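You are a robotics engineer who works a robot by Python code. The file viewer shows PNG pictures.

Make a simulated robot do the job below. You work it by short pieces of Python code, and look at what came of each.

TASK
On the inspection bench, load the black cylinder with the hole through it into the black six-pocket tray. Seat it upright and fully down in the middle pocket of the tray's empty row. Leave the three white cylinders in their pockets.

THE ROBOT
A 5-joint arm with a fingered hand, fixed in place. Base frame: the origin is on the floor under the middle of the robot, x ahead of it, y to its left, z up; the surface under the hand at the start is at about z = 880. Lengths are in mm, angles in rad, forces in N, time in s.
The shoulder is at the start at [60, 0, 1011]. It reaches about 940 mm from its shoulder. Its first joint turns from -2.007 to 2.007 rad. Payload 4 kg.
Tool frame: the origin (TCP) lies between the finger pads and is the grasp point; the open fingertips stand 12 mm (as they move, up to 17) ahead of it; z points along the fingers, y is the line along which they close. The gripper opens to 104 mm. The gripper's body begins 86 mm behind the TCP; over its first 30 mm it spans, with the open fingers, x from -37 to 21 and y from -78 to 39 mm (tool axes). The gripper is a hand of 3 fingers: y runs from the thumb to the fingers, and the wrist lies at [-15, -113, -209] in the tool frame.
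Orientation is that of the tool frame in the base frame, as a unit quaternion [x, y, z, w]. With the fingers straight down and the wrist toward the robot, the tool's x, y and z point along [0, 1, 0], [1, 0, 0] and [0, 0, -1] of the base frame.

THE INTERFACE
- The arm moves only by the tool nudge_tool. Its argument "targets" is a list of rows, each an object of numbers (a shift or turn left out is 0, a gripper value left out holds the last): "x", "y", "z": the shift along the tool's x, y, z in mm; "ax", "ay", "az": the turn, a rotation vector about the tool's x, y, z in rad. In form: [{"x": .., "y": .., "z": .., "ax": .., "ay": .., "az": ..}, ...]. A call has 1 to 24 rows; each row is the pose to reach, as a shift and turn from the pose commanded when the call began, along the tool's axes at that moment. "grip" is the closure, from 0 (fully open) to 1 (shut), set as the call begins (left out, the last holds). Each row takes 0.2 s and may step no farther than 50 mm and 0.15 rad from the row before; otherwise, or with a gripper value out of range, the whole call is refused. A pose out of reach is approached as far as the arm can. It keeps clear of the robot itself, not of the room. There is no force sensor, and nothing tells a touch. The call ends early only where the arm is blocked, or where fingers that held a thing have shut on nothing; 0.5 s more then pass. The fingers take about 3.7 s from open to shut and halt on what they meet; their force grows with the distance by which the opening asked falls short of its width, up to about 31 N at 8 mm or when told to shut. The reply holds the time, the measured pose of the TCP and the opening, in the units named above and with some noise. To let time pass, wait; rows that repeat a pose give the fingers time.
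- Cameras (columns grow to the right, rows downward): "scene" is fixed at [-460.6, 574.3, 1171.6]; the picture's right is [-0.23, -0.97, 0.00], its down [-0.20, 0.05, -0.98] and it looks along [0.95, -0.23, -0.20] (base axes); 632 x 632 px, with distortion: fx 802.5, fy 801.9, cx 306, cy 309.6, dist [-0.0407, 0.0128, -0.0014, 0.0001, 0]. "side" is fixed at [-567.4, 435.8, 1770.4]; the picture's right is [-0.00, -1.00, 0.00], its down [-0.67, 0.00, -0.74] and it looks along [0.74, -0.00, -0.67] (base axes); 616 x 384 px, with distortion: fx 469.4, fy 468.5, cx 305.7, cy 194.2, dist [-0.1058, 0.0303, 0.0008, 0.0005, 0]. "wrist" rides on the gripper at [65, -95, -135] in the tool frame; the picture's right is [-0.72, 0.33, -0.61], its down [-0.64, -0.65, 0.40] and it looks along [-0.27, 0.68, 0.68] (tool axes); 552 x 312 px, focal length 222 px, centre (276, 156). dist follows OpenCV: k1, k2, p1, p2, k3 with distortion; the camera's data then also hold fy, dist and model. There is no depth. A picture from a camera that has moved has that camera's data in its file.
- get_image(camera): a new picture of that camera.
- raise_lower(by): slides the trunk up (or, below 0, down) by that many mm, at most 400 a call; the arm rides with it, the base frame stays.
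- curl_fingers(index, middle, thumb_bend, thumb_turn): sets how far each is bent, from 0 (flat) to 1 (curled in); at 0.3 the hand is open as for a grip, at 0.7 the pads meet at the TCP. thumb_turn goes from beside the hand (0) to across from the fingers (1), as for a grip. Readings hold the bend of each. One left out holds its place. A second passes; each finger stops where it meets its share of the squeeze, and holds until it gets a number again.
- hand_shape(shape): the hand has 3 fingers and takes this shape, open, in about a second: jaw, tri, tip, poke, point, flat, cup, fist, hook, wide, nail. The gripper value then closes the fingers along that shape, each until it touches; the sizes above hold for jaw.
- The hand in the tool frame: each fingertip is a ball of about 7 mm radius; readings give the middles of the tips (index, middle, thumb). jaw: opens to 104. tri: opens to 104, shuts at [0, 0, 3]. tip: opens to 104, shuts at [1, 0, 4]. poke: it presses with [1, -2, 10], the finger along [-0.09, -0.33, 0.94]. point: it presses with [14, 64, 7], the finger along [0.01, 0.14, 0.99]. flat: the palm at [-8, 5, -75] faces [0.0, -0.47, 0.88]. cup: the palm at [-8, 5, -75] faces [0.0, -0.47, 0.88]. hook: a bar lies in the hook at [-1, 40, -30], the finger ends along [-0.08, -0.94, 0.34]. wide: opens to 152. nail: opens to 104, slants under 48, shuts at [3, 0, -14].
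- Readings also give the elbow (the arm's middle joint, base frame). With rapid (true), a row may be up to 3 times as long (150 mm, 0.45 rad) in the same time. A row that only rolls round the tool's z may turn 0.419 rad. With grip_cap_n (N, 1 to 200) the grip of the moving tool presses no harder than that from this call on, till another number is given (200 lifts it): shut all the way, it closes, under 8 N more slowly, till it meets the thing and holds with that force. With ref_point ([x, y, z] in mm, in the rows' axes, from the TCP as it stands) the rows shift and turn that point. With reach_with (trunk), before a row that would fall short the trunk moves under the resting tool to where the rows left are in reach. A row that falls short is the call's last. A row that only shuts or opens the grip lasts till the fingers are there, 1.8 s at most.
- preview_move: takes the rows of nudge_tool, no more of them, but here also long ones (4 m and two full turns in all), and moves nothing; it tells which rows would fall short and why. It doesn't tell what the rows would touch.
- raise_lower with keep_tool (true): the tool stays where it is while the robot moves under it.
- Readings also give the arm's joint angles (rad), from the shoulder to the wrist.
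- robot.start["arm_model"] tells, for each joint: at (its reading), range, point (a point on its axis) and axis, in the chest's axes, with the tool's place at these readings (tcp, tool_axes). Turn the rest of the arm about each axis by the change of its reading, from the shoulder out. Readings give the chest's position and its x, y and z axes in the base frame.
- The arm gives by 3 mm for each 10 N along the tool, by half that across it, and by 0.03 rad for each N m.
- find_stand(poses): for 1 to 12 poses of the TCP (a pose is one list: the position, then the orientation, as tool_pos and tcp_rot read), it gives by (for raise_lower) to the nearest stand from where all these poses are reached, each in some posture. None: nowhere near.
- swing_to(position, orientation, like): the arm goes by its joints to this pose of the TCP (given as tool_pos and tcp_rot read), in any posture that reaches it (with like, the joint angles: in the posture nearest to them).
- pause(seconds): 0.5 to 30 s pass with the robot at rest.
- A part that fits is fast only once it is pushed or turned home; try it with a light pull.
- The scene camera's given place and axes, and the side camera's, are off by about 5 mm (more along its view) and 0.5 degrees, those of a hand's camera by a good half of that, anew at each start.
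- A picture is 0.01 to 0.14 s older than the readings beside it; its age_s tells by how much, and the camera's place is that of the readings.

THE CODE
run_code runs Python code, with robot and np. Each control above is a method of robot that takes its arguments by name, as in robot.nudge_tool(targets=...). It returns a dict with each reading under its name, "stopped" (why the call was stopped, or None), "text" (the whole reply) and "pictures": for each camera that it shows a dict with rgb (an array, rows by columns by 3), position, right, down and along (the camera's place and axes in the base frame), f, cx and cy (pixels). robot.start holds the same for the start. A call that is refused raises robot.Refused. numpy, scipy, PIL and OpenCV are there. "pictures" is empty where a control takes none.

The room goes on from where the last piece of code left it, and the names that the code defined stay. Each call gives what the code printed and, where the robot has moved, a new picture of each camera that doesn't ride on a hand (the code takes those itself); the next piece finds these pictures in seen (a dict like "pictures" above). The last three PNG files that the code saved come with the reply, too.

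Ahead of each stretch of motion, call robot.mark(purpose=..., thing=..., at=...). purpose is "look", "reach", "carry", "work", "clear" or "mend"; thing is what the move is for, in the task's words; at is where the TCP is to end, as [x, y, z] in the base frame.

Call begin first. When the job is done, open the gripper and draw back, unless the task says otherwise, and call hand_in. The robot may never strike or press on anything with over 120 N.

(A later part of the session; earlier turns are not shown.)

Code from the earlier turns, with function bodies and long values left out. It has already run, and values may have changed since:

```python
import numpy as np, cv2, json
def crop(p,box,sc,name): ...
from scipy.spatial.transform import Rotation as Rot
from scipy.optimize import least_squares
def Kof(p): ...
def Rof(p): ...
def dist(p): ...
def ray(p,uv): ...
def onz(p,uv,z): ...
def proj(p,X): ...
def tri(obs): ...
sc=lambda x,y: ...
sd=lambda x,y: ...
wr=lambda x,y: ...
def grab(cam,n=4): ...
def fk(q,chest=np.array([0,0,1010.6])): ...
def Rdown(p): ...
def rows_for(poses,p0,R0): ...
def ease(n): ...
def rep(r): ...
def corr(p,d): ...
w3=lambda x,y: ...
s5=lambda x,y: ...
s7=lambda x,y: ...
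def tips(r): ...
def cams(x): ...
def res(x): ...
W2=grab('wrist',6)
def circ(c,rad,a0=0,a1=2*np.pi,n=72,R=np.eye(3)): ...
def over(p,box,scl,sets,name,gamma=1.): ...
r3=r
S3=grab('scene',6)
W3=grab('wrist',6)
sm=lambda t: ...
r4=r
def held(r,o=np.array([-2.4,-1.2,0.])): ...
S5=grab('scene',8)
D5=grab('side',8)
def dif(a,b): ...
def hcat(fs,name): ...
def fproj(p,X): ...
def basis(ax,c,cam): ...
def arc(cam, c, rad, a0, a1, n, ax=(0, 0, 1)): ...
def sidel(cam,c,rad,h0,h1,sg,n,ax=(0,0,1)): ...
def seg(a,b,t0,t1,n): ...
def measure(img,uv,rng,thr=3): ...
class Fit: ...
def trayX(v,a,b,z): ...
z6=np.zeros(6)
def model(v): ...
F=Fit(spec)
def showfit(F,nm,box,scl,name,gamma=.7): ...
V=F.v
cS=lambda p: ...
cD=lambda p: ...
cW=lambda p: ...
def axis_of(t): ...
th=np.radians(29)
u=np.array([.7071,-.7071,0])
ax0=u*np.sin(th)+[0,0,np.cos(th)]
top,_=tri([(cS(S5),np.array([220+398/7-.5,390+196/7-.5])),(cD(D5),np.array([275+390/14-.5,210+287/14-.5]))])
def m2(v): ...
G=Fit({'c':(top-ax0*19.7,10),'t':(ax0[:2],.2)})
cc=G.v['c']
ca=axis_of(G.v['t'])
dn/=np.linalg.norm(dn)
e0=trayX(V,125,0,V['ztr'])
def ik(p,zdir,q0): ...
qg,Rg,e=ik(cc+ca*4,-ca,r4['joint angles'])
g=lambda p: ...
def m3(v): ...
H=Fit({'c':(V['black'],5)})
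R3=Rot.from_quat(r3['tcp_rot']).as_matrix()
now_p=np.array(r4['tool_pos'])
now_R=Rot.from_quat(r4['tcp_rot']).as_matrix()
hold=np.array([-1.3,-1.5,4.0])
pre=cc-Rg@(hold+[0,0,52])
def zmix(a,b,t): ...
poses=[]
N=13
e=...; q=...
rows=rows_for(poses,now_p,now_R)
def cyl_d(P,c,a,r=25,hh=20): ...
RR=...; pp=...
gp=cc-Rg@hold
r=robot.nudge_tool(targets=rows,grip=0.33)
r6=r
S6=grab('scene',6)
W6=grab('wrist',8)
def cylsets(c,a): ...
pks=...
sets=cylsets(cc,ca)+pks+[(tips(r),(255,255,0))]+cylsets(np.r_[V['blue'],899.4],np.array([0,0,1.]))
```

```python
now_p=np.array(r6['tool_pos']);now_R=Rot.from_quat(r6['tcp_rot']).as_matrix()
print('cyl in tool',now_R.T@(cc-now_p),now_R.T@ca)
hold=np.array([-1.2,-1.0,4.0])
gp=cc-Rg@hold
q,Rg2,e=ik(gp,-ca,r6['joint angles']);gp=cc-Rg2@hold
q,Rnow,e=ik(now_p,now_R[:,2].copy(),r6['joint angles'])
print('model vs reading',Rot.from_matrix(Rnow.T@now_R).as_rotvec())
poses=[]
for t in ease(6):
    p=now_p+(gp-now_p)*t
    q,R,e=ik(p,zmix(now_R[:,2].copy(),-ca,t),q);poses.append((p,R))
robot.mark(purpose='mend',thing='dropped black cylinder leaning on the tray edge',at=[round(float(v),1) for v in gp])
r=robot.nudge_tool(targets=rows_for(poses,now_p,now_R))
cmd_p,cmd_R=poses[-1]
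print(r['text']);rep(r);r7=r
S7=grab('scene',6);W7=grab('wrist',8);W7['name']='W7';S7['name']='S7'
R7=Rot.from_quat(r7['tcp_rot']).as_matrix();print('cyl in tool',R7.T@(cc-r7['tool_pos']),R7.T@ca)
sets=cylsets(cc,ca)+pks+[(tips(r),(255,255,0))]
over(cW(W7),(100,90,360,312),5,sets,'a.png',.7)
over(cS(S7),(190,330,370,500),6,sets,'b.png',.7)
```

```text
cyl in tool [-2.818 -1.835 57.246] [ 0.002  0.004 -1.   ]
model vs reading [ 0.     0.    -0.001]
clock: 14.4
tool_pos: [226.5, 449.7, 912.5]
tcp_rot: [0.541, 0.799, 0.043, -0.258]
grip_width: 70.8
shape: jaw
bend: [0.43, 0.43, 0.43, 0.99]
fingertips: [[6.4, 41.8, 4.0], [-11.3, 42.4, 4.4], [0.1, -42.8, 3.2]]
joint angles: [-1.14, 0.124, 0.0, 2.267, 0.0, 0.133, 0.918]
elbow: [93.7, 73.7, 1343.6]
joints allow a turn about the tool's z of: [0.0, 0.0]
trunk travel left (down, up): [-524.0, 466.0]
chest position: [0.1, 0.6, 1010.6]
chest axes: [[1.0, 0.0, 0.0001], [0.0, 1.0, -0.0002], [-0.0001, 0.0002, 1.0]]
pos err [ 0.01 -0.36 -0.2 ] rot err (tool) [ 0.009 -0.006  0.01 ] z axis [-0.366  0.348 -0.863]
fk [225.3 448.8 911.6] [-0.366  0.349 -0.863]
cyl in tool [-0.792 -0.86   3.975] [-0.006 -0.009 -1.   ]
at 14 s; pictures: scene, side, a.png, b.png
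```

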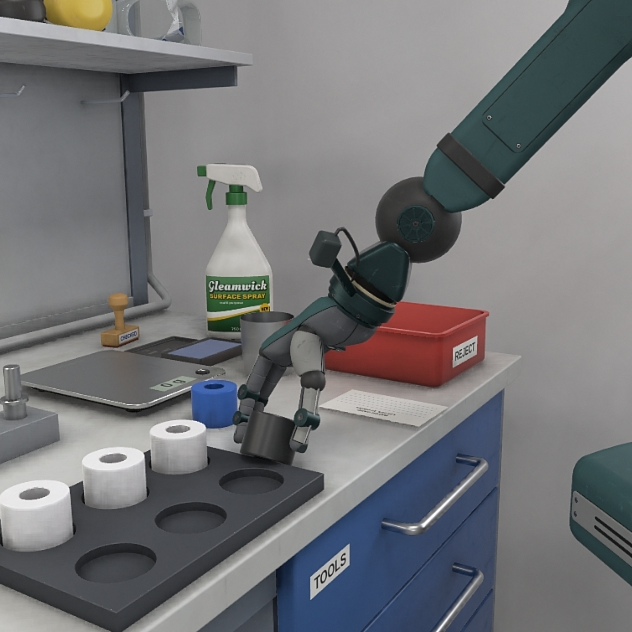

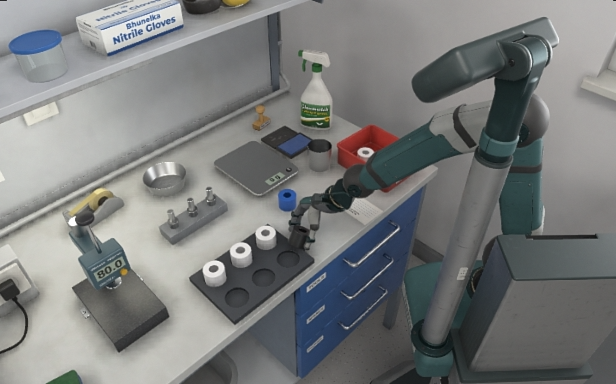

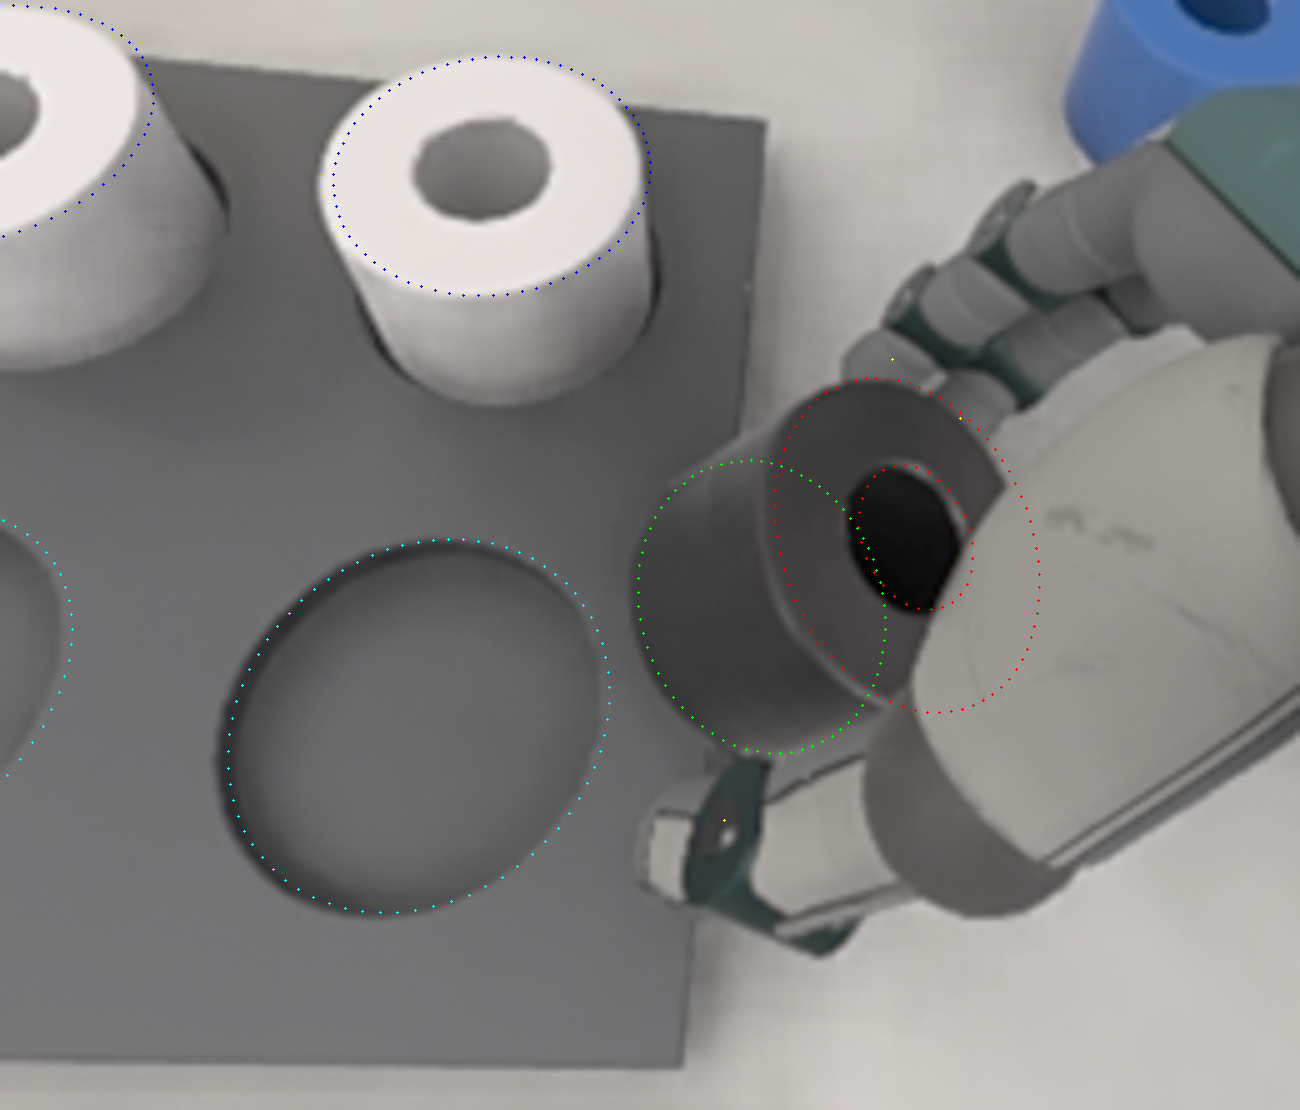

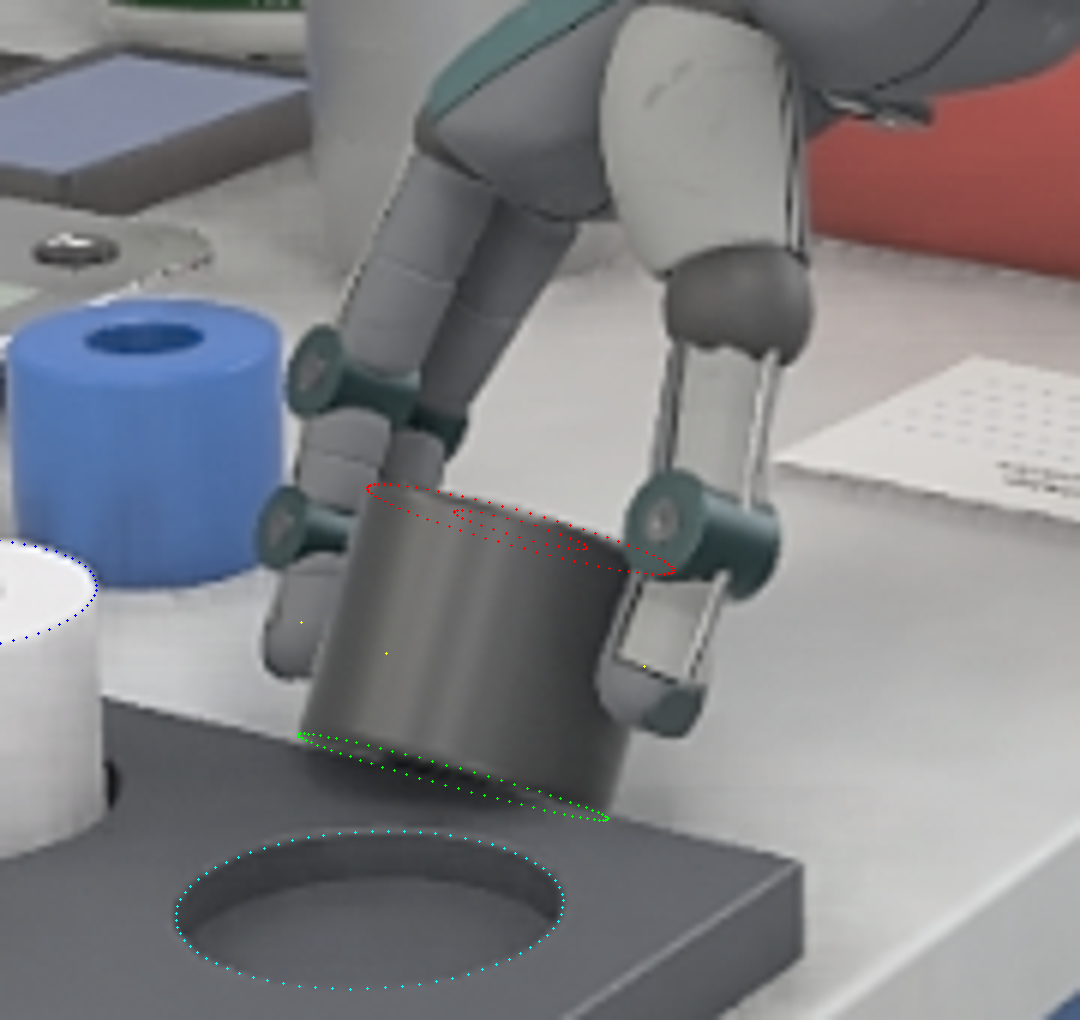

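```python
def tool_from_cam(Wraw,r,d):
    # true tool pose, given the extra pose correction d of the wrist picture
    a=corr(Wraw,V['W']);b=corr(Wraw,V['W']+d);Ra,Rb=Rof(a).T,Rof(b).T;Q=Rb@Ra.T
    R=Rot.from_quat(r['tcp_rot']).as_matrix();return b['position']+Q@(np.array(r['tool_pos'])-a['position']),Q@R
KK=[trayX(V,a,b,V['ztr']) for a,b in((-125,-44.8),(125,-44.8),(125,125.27),(-125,125.27))]
def mk(Wraw,withcyl=True):
    def m(v):
        k=corr(Wraw,V['W']+v['d']);cur=[]
        for ob in('w2','w3'):
            t=np.r_[V[ob],V['zw']];cur+=[(k,arc(k,t,V['rw'],95,265,20)),(k,arc(k,t,V['rwh'],0,340,16))]
        for a in(0,1):cur.append((k,arc(k,trayX(V,a*80,0,V['ztr']),V['rp'],110,250,20)))
        cur+=[(k,seg(KK[1],KK[2],.65,.97,8)),(k,seg(KK[2],KK[3],.02,.12,4))]
        if withcyl:
            t=cc+ca*19.65;cur+=[(k,arc(k,t,10.7,190,440,14,ca)),(k,arc(k,t,24.5,215,275,8,ca)),(k,arc(k,cc-ca*19.5,24.5,-50,50,10,ca))]
        return cur,[]
    return m
W7b=grab('wrist',8);W7b['name']='W7'
for Wr,rr in((W6,r6),(W7,r7),(W7b,r7)):
    H=Fit({'d':(z6,np.r_[[1.5]*3,[.007]*3])});H.run(mk(Wr),(4,3,2,1.5));H.show()
    p,R=tool_from_cam(Wr,rr,H.v['d']);print('tool',p,rr['tool_pos'],'cyl in tool',R.T@(cc-p),R.T@ca)
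showfit(H,'W7',(20,60,360,312),4,'a.png')
```

```text
edges 151 median abs 0.119
d [ 0.103 -0.101  0.984  0.002  0.    -0.002] +- [0.496 0.54  0.588 0.002 0.003 0.001]
tool [246.223 432.699 958.191] [246.0, 432.6, 959.1] cyl in tool [-2.508 -2.209 56.507] [ 0.003  0.002 -1.   ]
edges 154 median abs 0.181
d [ 1.017 -0.341  0.496  0.002 -0.003 -0.003] +- [0.387 0.412 0.398 0.002 0.002 0.001]
tool [227.804 448.857 912.34 ] [226.5, 449.7, 912.5] cyl in tool [ 0.354 -1.714  4.605] [-0.006 -0.007 -1.   ]
edges 155 median abs 0.18
d [ 1.05  -0.38   0.534  0.002 -0.003 -0.003] +- [0.383 0.404 0.393 0.002 0.002 0.001]
tool [227.821 448.877 912.319] [226.5, 449.7, 912.5] cyl in tool [ 0.351 -1.74   4.587] [-0.006 -0.007 -1.   ]
at 14 s; pictures: a.png
```

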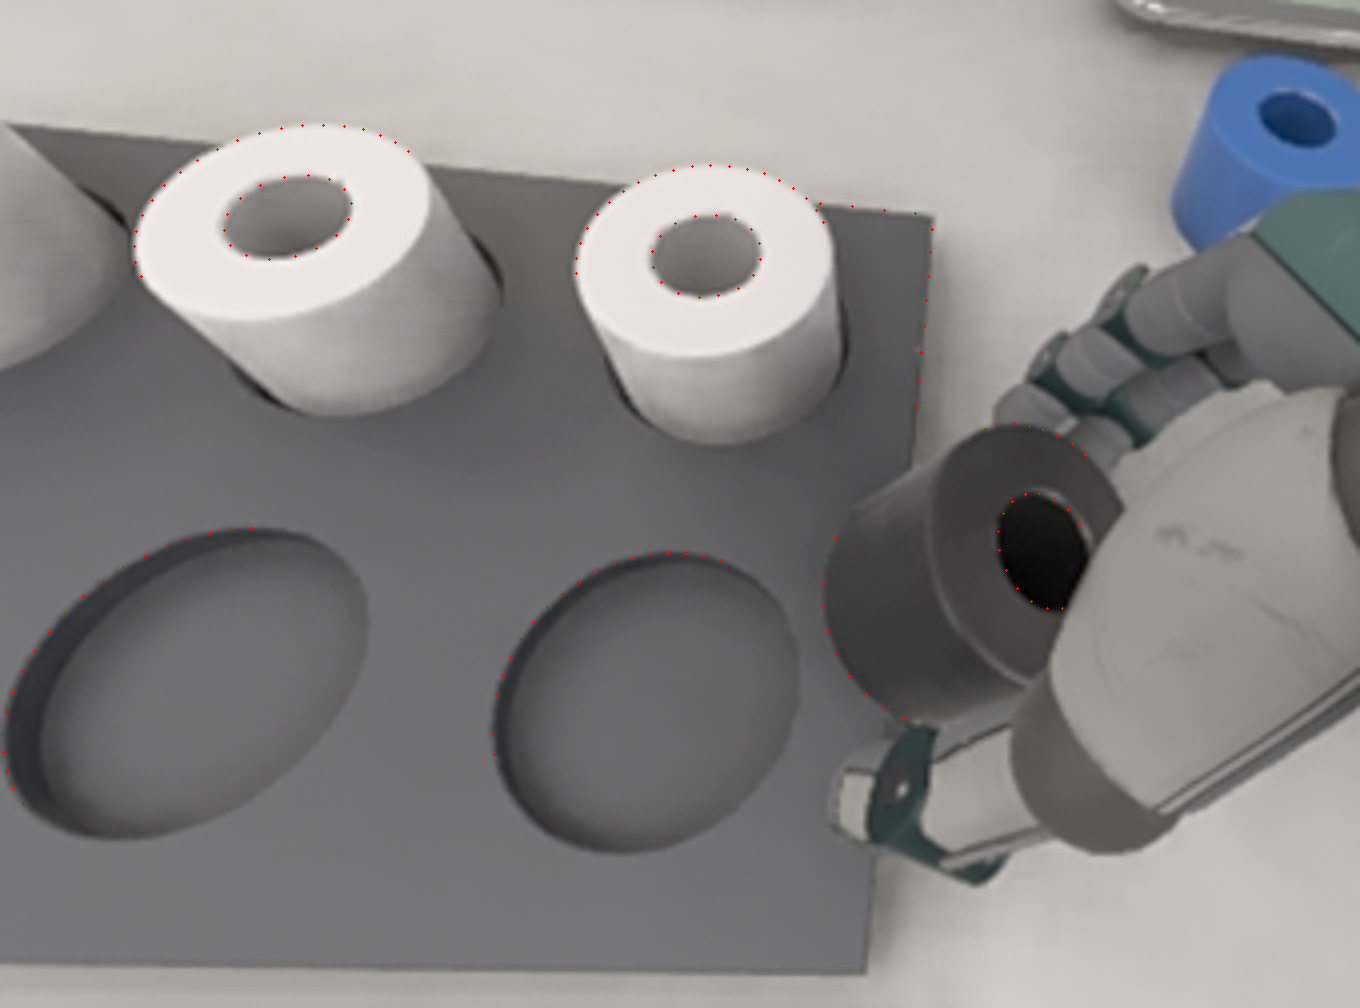

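```python
r=robot.nudge_tool(targets=[{'x':1.2,'z':0.2}]*2,grip=1.0,grip_cap_n=6)
cmd_p=cmd_p+cmd_R@[1.2,0,0.2]
print(r['text']);rep(r);r8=r
Wa=grab('wrist',1);S8=grab('scene',6);W8=grab('wrist',8);W8['name']='W8';S8['name']='S8'
H=Fit({'d':(z6,np.r_[[1.5]*3,[.007]*3])});H.run(mk(W8,False),(4,3,2,1.5));H.show()
p,R=tool_from_cam(W8,r,H.v['d']);print('tool',p,'old cyl in tool',R.T@(cc-p),R.T@ca)
sets=cylsets(cc,ca)+pks+[(tips(r),(255,255,0))]
over(corr(W8,V['W']+H.v['d']),(190,120,340,280),5,sets,'t2.png',.7);over(corr(Wa,V['W']+H.v['d']),(190,120,340,280),5,sets,'t1.png',.7);hcat(['t1.png','t2.png'],'a.png')
over(cS(S8),(190,330,370,500),6,sets,'b.png',.7)
```

```text
clock: 15.3
tool_pos: [224.7, 450.9, 911.9]
tcp_rot: [0.541, 0.799, 0.044, -0.259]
grip_width: 54.4
shape: jaw
bend: [0.48, 0.51, 0.48, 1.0]
fingertips: [[5.4, 34.4, 4.2], [-11.9, 32.3, 3.5], [-0.5, -34.5, 3.3]]
joint angles: [-1.143, 0.127, 0.0, 2.264, 0.0, 0.131, 0.92]
elbow: [92.3, 75.2, 1344.6]
joints allow a turn about the tool's z of: [0.0, 0.0]
trunk travel left (down, up): [-524.0, 466.0]
chest position: [0.1, 0.6, 1010.6]
chest axes: [[1.0, 0.0, 0.0], [0.0, 1.0, -0.0002], [0.0, 0.0002, 1.0]]
pos err [-1.37 -0.23 -1.18] rot err (tool) [ 0.008 -0.003  0.01 ] z axis [-0.366  0.35  -0.862]
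fk [224.6 450.6 911.6] [-0.366  0.35  -0.862]
edges 123 median abs 0.185
d [ 0.172 -0.181  0.515  0.    -0.    -0.003] +- [0.47  0.622 0.433 0.003 0.003 0.002]
tool [225.128 451.051 911.568] old cyl in tool [-1.899 -0.394  2.191] [-0.002 -0.007 -1.   ]
at 15 s; pictures: scene, side, a.png, b.png
```

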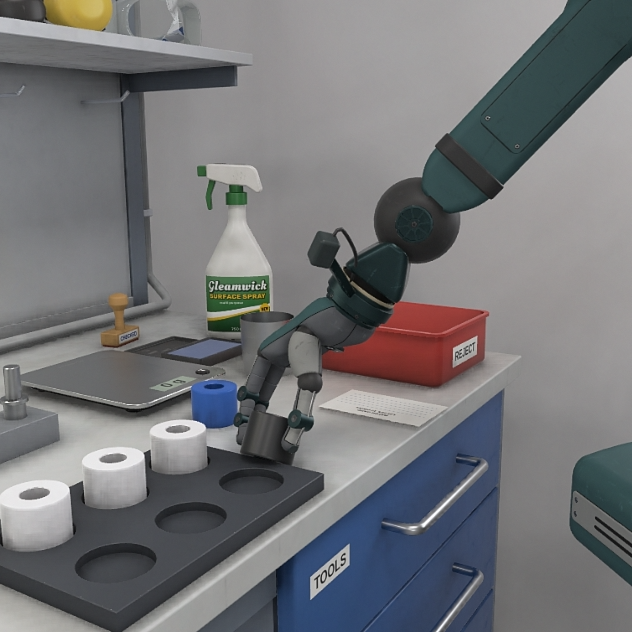

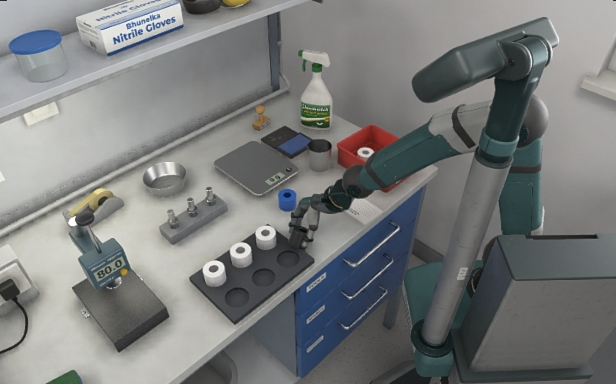

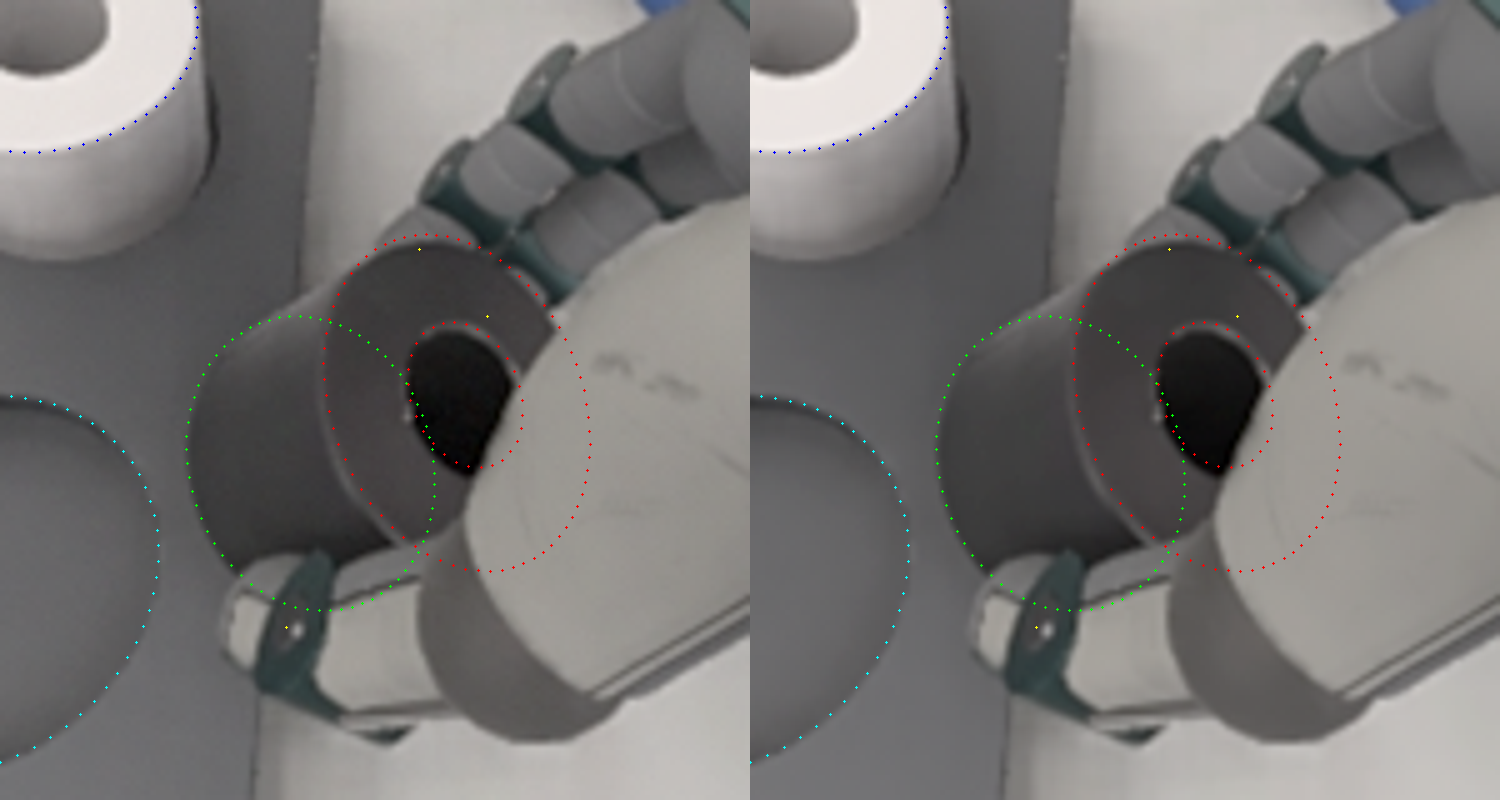

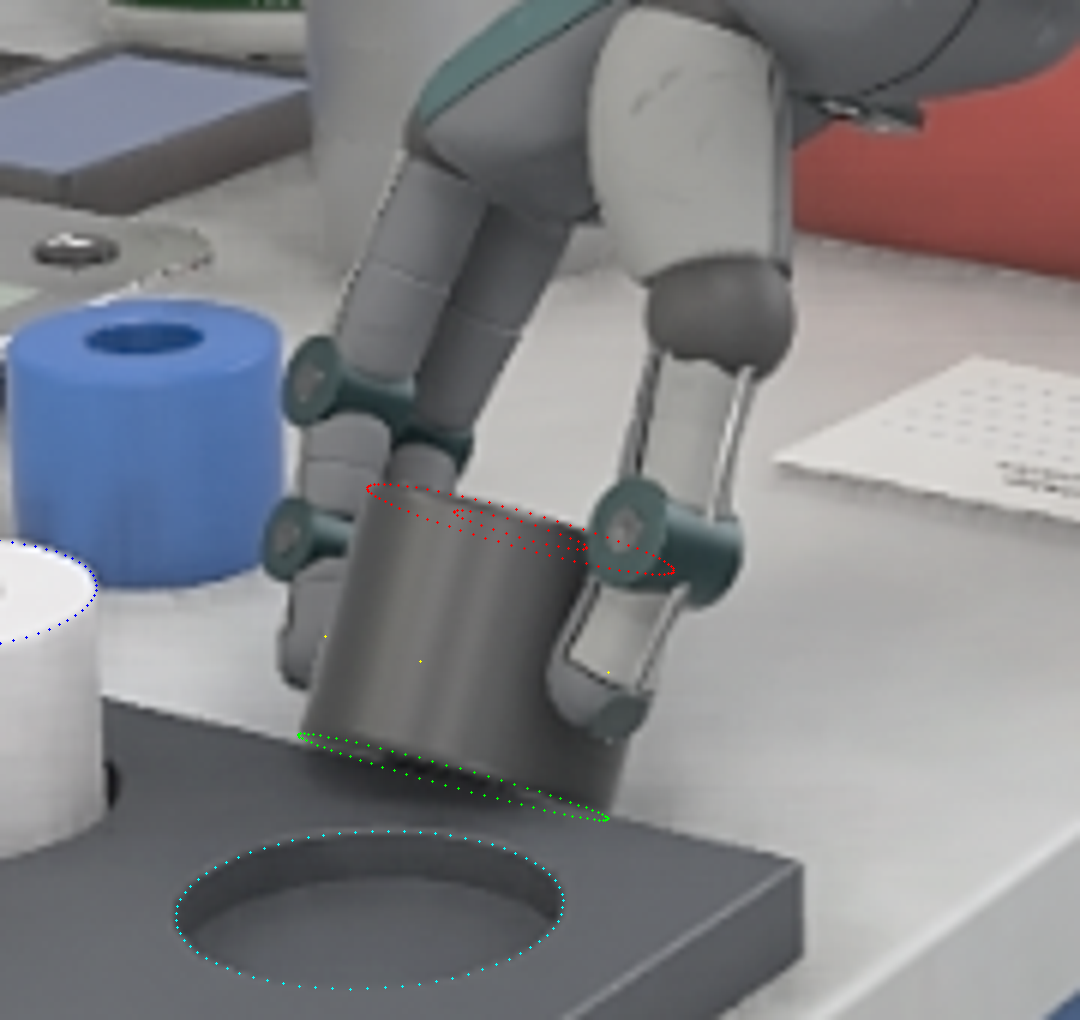

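```python
r=robot.nudge_tool(targets=[{'x':0}],grip=1.0,grip_cap_n=6)
print(r['text']);rep(r);r9=r
S9=grab('scene',6);W9=grab('wrist',8);W9['name']='W9';S9['name']='S9'
H=Fit({'d':(z6,np.r_[[1.5]*3,[.007]*3])});H.run(mk(W9,False),(4,3,2,1.5));H.show()
p,R=tool_from_cam(W9,r,H.v['d']);print('tool',p,'old cyl in tool',R.T@(cc-p),R.T@ca)
sets=cylsets(cc,ca)+pks+[(tips(r),(255,255,0))]
over(corr(W9,V['W']+H.v['d']),(190,120,340,280),5,sets,'t2.png',.7);over(W8,(190,120,340,280),5,[],'t1.png',.7);hcat(['t1.png','t2.png'],'a.png')
over(cS(S9),(190,330,370,500),6,sets,'b.png',.7)
```

```text
clock: 16.2
tool_pos: [224.6, 450.8, 911.8]
tcp_rot: [0.541, 0.799, 0.044, -0.259]
grip_width: 44.5
shape: jaw
bend: [0.54, 0.54, 0.52, 1.0]
fingertips: [[6.1, 27.4, 4.3], [-10.9, 29.0, 3.8], [0.0, -31.9, 3.1]]
joint angles: [-1.143, 0.127, 0.0, 2.264, 0.0, 0.131, 0.92]
elbow: [92.3, 75.2, 1344.6]
joints allow a turn about the tool's z of: [0.0, 0.0]
trunk travel left (down, up): [-524.0, 466.0]
chest position: [0.1, 0.6, 1010.6]
chest axes: [[1.0, 0.0, 0.0], [0.0, 1.0, -0.0002], [0.0, 0.0002, 1.0]]
pos err [-1.47 -0.33 -1.28] rot err (tool) [ 0.008 -0.003  0.01 ] z axis [-0.366  0.35  -0.862]
fk [224.6 450.6 911.6] [-0.366  0.35  -0.862]
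edges 123 median abs 0.117
d [ 0.315 -0.354  0.451  0.001 -0.    -0.002] +- [0.465 0.578 0.434 0.002 0.003 0.002]
tool [225.062 450.868 911.574] old cyl in tool [-1.765 -0.257  2.236] [-0.002 -0.008 -1.   ]
at 16 s; pictures: scene, side, a.png, b.png
```

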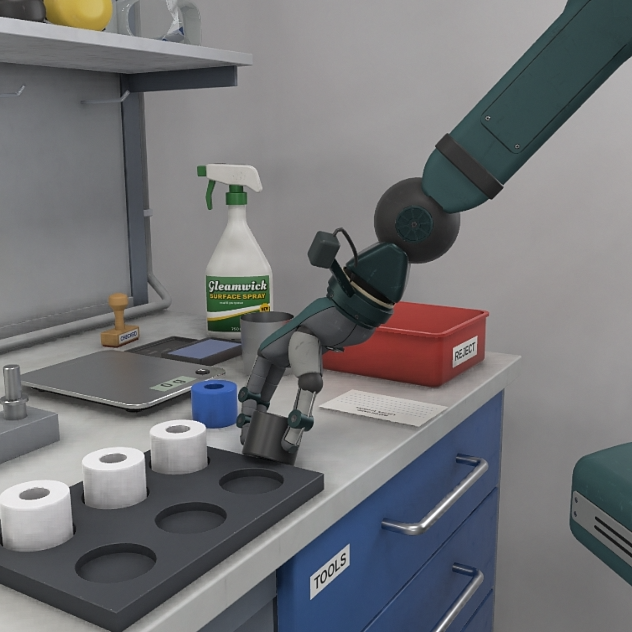

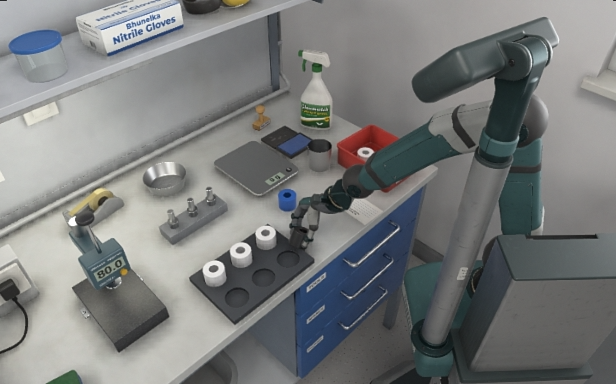

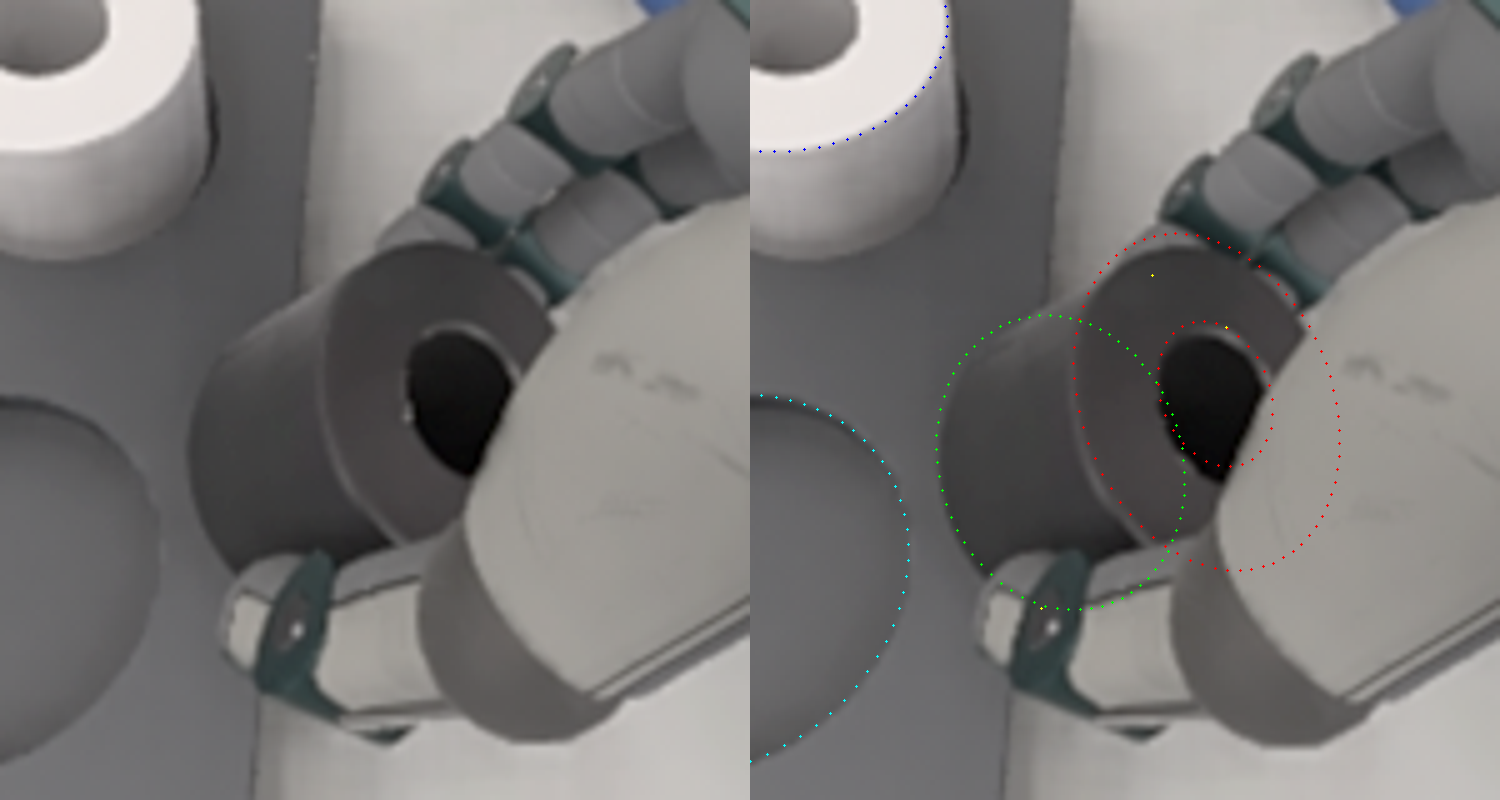

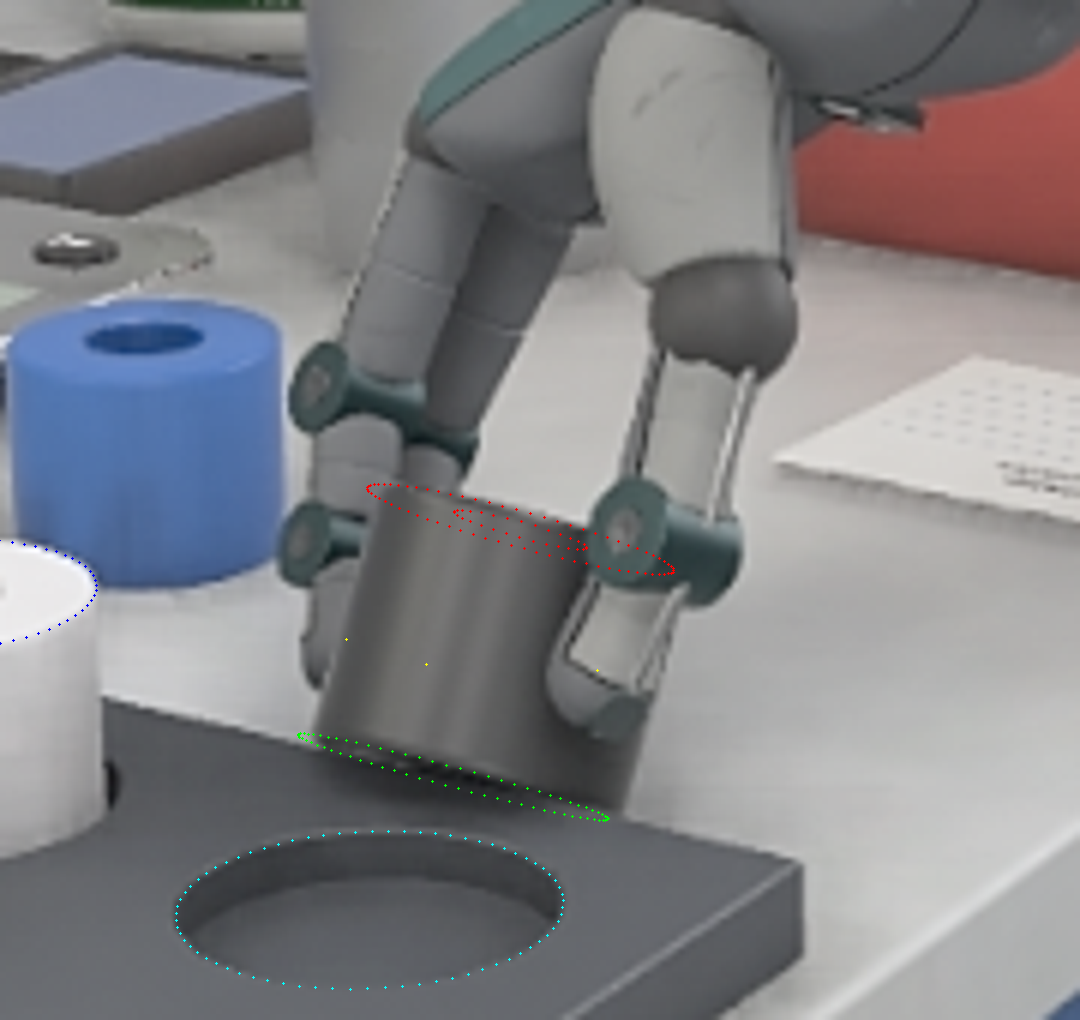

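```python
def inhand(Wr,Sr,r,d,c0,t0,sides=(1,-1),toparc=(-70,0),botarc=None):
    p,R=tool_from_cam(Wr,r,d);k=corr(Wr,V['W']+d);ks=cS(Sr)
    def m(v):
        c=p+R@v['c'];a=-R@axis_of(v['t']);t=c+a*19.65;b=c-a*19.5
        cur=[(k,arc(k,t,10.7,190,440,20,a)),(k,arc(k,t,24.5,205,260,8,a)),(k,arc(k,b,24.5,-55,15,12,a)),(k,sidel(k,c,24.5,0,16,-1,5,a))]
        cur+=[(ks,sidel(ks,c,24.5,-16,16,-1,12,a)),(ks,sidel(ks,c,24.5,-17,-10,1,4,a)),(ks,arc(ks,t,24.5,*toparc,10,a))]
        if botarc: cur.append((ks,arc(ks,b,24.5,*botarc,12,a)))
        return cur,[]
    G=Fit({'c':(c0,4),'t':(t0,.1)});G.run(m,(4,3,2,1.5));G.show()
    G.c=p+R@G.v['c'];G.a=-R@axis_of(G.v['t']);print('base',G.c,G.a);return G
d9=H.v['d'].copy()
G9=inhand(W9,S9,r9,d9,[-3,-1.5,2.8],[0,0])
showfit(G9,'W9',(190,120,340,280),5,'t1.png');showfit(G9,'S9',(215,380,335,490),7,'t2.png');hcat(['t1.png','t2.png'],'a.png')
for t in r9['fingertips']:print(np.hypot(*(np.array(t)-G9.v['c'])[:2]))
def toTray(P):
    t=V['ta'];d=np.atleast_2d(P)[:,:2]-V['p2'];return np.c_[d@[np.cos(t),np.sin(t)],d@[-np.sin(t),np.cos(t)],np.atleast_2d(P)[:,2]]
print(toTray(G9.c))
```

```text
edges 68 median abs 0.213
c [-2.8   -2.345  1.683] +- [0.145 0.21  0.282]
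t [-0.012  0.02 ] +- [0.008 0.009]
base [223.141 448.142 909.325] [ 0.345 -0.35   0.871]
31.048121420584206
32.37482081072396
29.687172484314235
[[141.62   19.028 909.325]]
at 16 s; pictures: a.png
```

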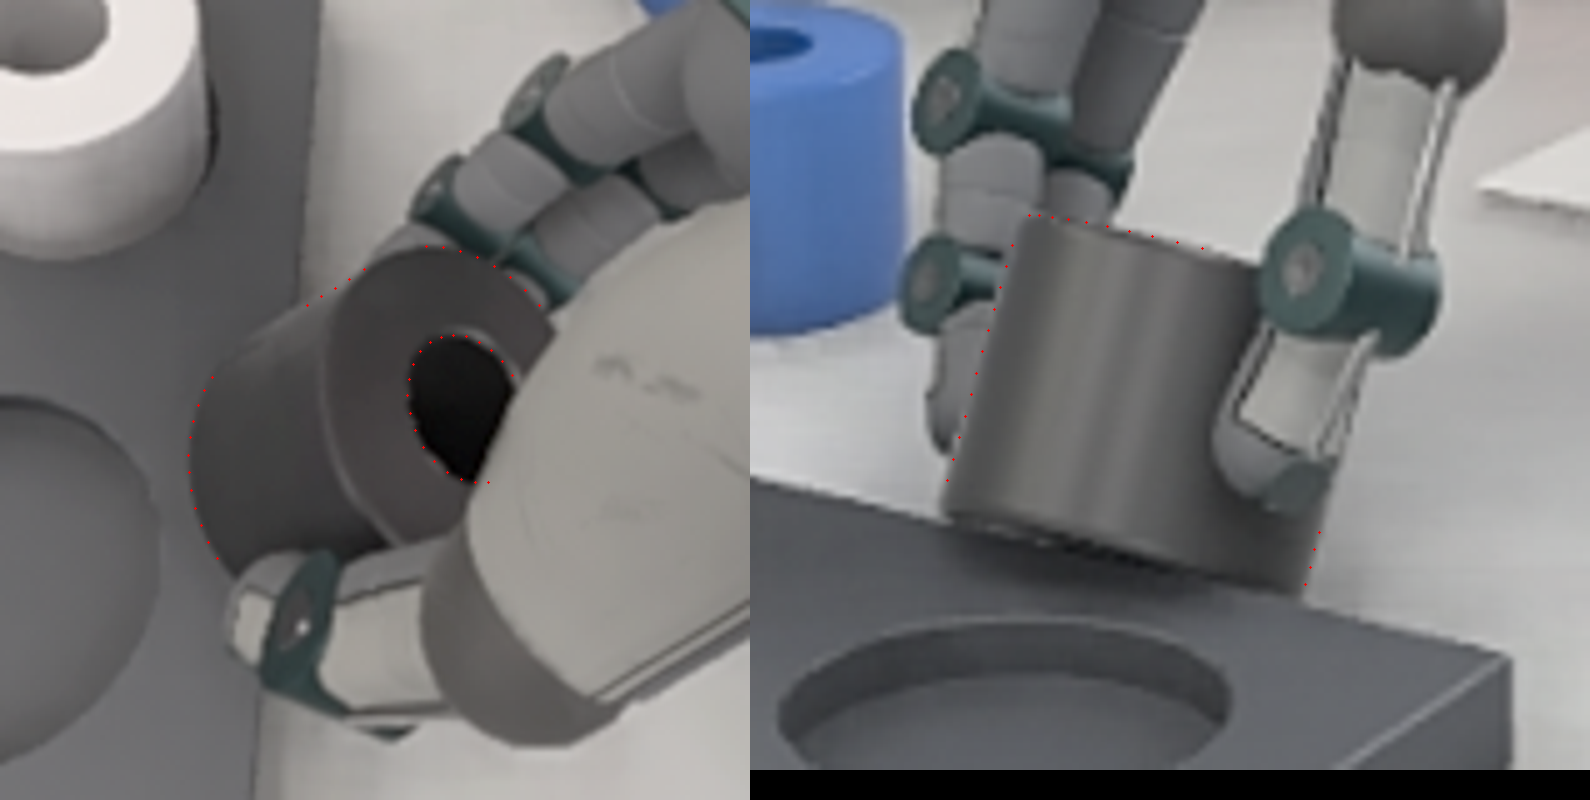

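```python
hc=G9.v['c'].copy()
now_p=np.array(r9['tool_pos']);now_R=Rot.from_quat(r9['tcp_rot']).as_matrix()
q=np.array(r9['joint angles']);poses=[];zd=np.array([0,0,-1.])
for t in ease(3):
    p=cmd_p+np.array([0,0,9.])*t
    q,R,e=ik(p,zmix(cmd_R[:,2].copy(),zd,.12*t),q);poses.append((p,R))
fin=np.r_[V['p2'],V['ztr']-V['dep']+19.7];fin=fin-Rdown(fin)@hc
robot.mark(purpose='carry',thing='black cylinder to the middle pocket of the empty row',at=[round(float(v),1) for v in fin])
r=robot.nudge_tool(targets=rows_for(poses,cmd_p,cmd_R))
cmd_p,cmd_R=poses[-1]
print(r['text']);rep(r);r10=r
S10=grab('scene',6);W10=grab('wrist',8);W10['name']='W10';S10['name']='S10'
H=Fit({'d':(z6,np.r_[[1.5]*3,[.007]*3])});H.run(mk(W10,False),(4,3,2,1.5));H.show();d10=H.v['d'].copy()
G10=inhand(W10,S10,r10,d10,G9.v['c'],G9.v['t'])
showfit(G10,'W10',(190,120,340,280),5,'t1.png');showfit(G10,'S10',(215,380,335,490),7,'t2.png');hcat(['t1.png','t2.png'],'a.png')
```

```text
clock: 17.2
tool_pos: [225.9, 450.8, 921.4]
tcp_rot: [0.492, 0.839, 0.055, -0.226]
grip_width: 43.9
shape: jaw
bend: [0.55, 0.54, 0.53, 1.0]
fingertips: [[6.2, 27.3, 4.6], [-10.9, 29.0, 3.8], [0.0, -31.9, 3.1]]
joint angles: [-1.145, 0.101, 0.0, 2.272, 0.0, 0.108, 0.785]
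elbow: [90.4, 62.4, 1344.7]
joints allow a turn about the tool's z of: [0.0, 0.0]
trunk travel left (down, up): [-524.0, 466.0]
chest position: [0.1, 0.7, 1010.6]
chest axes: [[1.0, 0.0, 0.0], [0.0, 1.0, -0.0003], [0.0, 0.0003, 1.0]]
pos err [-0.17 -0.33 -0.68] rot err (tool) [0.005 0.001 0.006] z axis [-0.325  0.315 -0.892]
fk [225.  449.9 920.9] [-0.324  0.316 -0.892]
edges 124 median abs 0.106
d [-0.614 -1.08   0.274  0.003 -0.002 -0.001] +- [0.544 0.629 0.439 0.003 0.003 0.002]
edges 66 median abs 0.227
c [-3.491 -3.43   1.816] +- [0.146 0.209 0.286]
t [0.019 0.023] +- [0.009 0.009]
base [223.945 447.419 918.833] [ 0.313 -0.34   0.887]
at 17 s; pictures: scene, side, a.png
```

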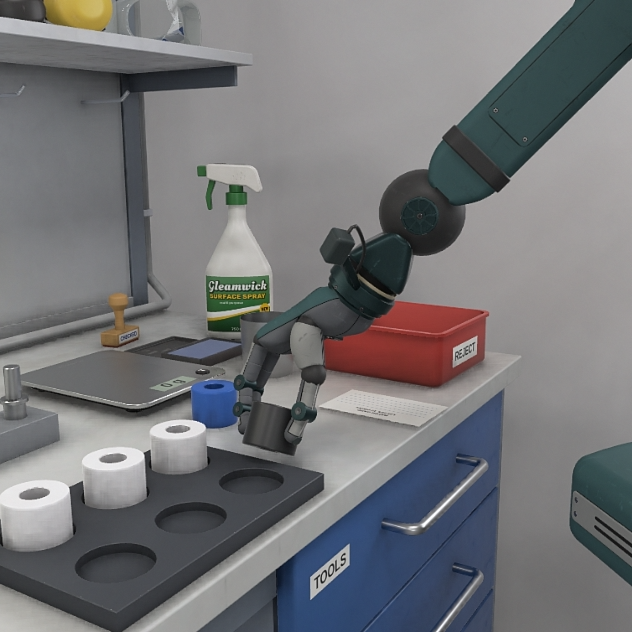

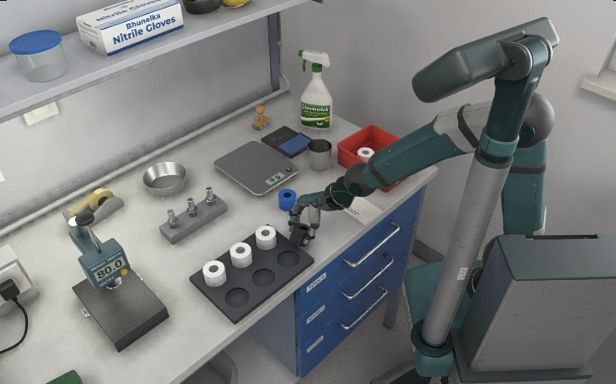

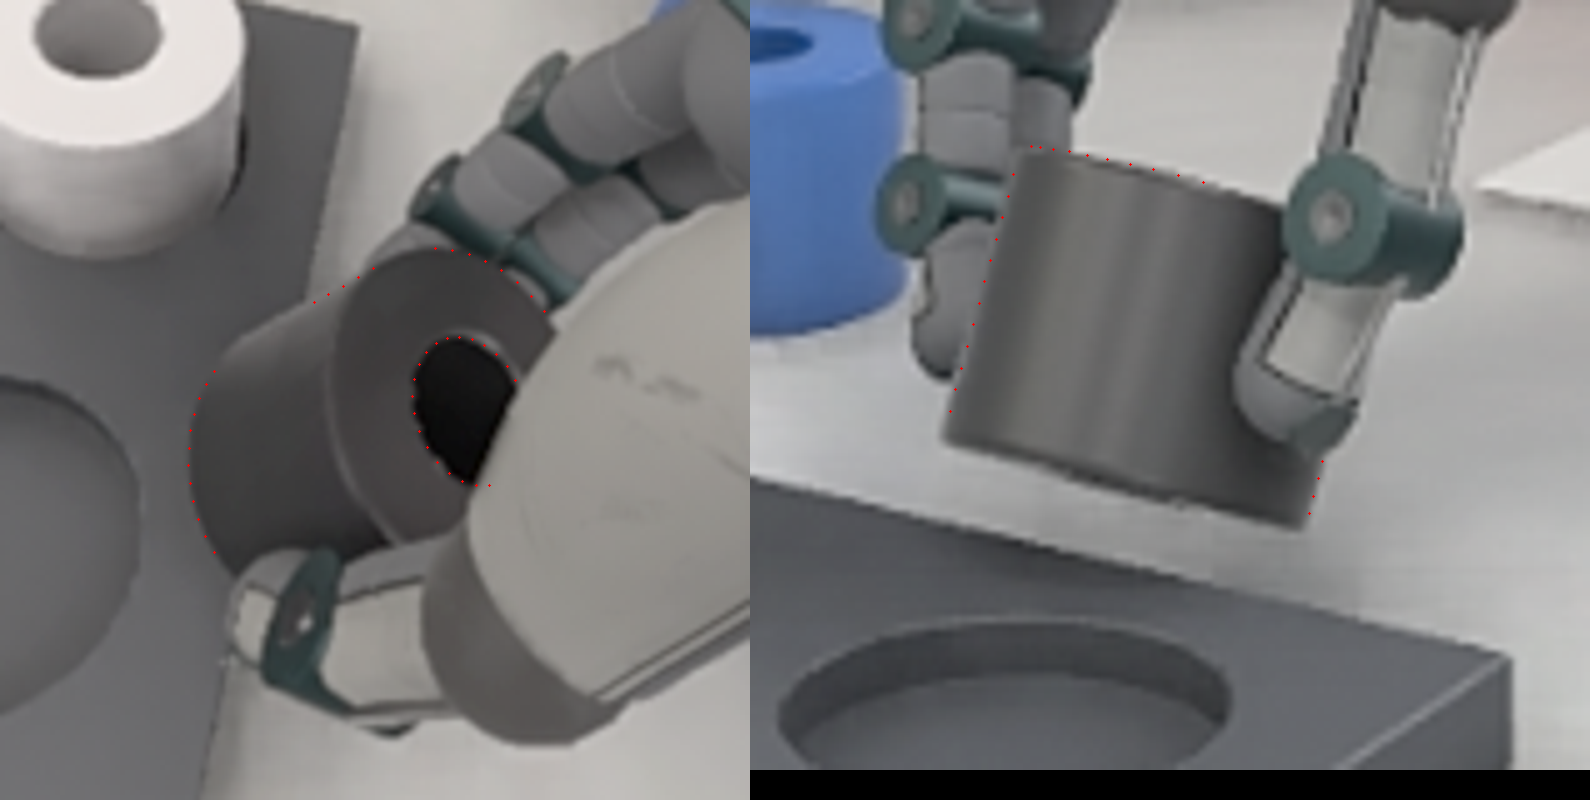

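```python
def ikc(c,adown,hc,ht,q0):
    w=axis_of(np.array(ht))
    def f(x):
        pp,R=fk([x[0],x[1],0,x[2],0,x[3],x[4]],np.array([0.2,0.4,1010.6]));return np.r_[pp+R@hc-c,300*(R@w-adown)]
    x=least_squares(f,np.array(q0)[[0,1,3,5,6]]).x;q=np.array([x[0],x[1],0,x[2],0,x[3],x[4]])
    return (q,)+fk(q,np.array([0.2,0.4,1010.6]))
hc=np.array([-3.3,-2.8,1.8]);ht=[0.012,0.02]
c0=cmd_p+cmd_R@hc;a0=cmd_R@axis_of(np.array(ht));A0,B0,Z0=toTray(c0)[0];print(A0,B0,Z0)
q=np.array(r10['joint angles']);poses=[];N=11
balls=[([6,28,4],9),([-11,29,4],9),([12,35,-13],9),([-18,36,-13],9),([-18,44,-35],10),([0,-32,3],10)]
pp,RR=cmd_p,cmd_R;up=np.array([0,0,1.])
for i in range(1,N+1):
    c=trayX(V,A0*(1-sm(i/N)),B0+(-5-B0)*sm(i/4.5)+5*sm((i-6)/5),Z0+(930-Z0)*sm(i/3)-7.5*sm((i-6)/5))
    ad=zmix(a0,zd,sm(i/9.5));q,p,R=ikc(c,ad,hc,ht,q);poses.append((p,R))
    low=c[2]+19.7*ad[2]-24.6*np.hypot(*ad[:2])
    cl=min(cyl_d(p+R@b,np.r_[V[k],907],up)-rr for b,rr in balls for k in('w1','w2','w3'))
    print(toTray(c)[0].round(1),'step',round(np.linalg.norm(p-pp),1),round(Rot.from_matrix(RR.T@R).magnitude(),3),'lowest',round(low,1),'fingers to whites',round(cl,1));pp,RR=p,R
rows=rows_for(poses,cmd_p,cmd_R)
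print(q);print(robot.preview_move(targets=rows)['text'])
```

```text
142.93839030956792 19.628929853197953 919.3876741313937
[139.6  16.5 922.1] step 5.5 0.043 lowest 893.6 fingers to whites 30.8
[130.5   9.4 927.2] step 13.2 0.11 lowest 899.2 fingers to whites 25.2
[116.8   1.4 930. ] step 16.7 0.148 lowest 902.9 fingers to whites 21.3
[100.   -4.2 930. ] step 18.4 0.162 lowest 904.0 fingers to whites 21.9
[ 81.2  -5.  930. ] step 19.3 0.159 lowest 905.4 fingers to whites 16.4
[ 61.8  -5.  930. ] step 19.8 0.148 lowest 906.9 fingers to whites 19.7
[ 43.   -4.5 929.2] step 19.1 0.128 lowest 907.6 fingers to whites 27.3
[ 26.1  -3.2 927.4] step 17.2 0.098 lowest 906.9 fingers to whites 16.7
[ 12.5  -1.8 925.1] step 14.0 0.059 lowest 905.3 fingers to whites 12.2
[  3.3  -0.5 923.3] step 9.4 0.017 lowest 903.6 fingers to whites 11.4
[  0.    0.  922.5] step 3.5 0.004 lowest 902.8 fingers to whites 11.5
[-1.458  0.279  0.     1.962  0.     0.275 -0.02 ]
every row is in reach
fingertips at the last pose, as now bent (base frame): [[103.0, 565.0, 919.0], [120.0, 565.0, 919.0], [103.0, 506.0, 922.0]]
at 17 s; pictures: scene, side
```

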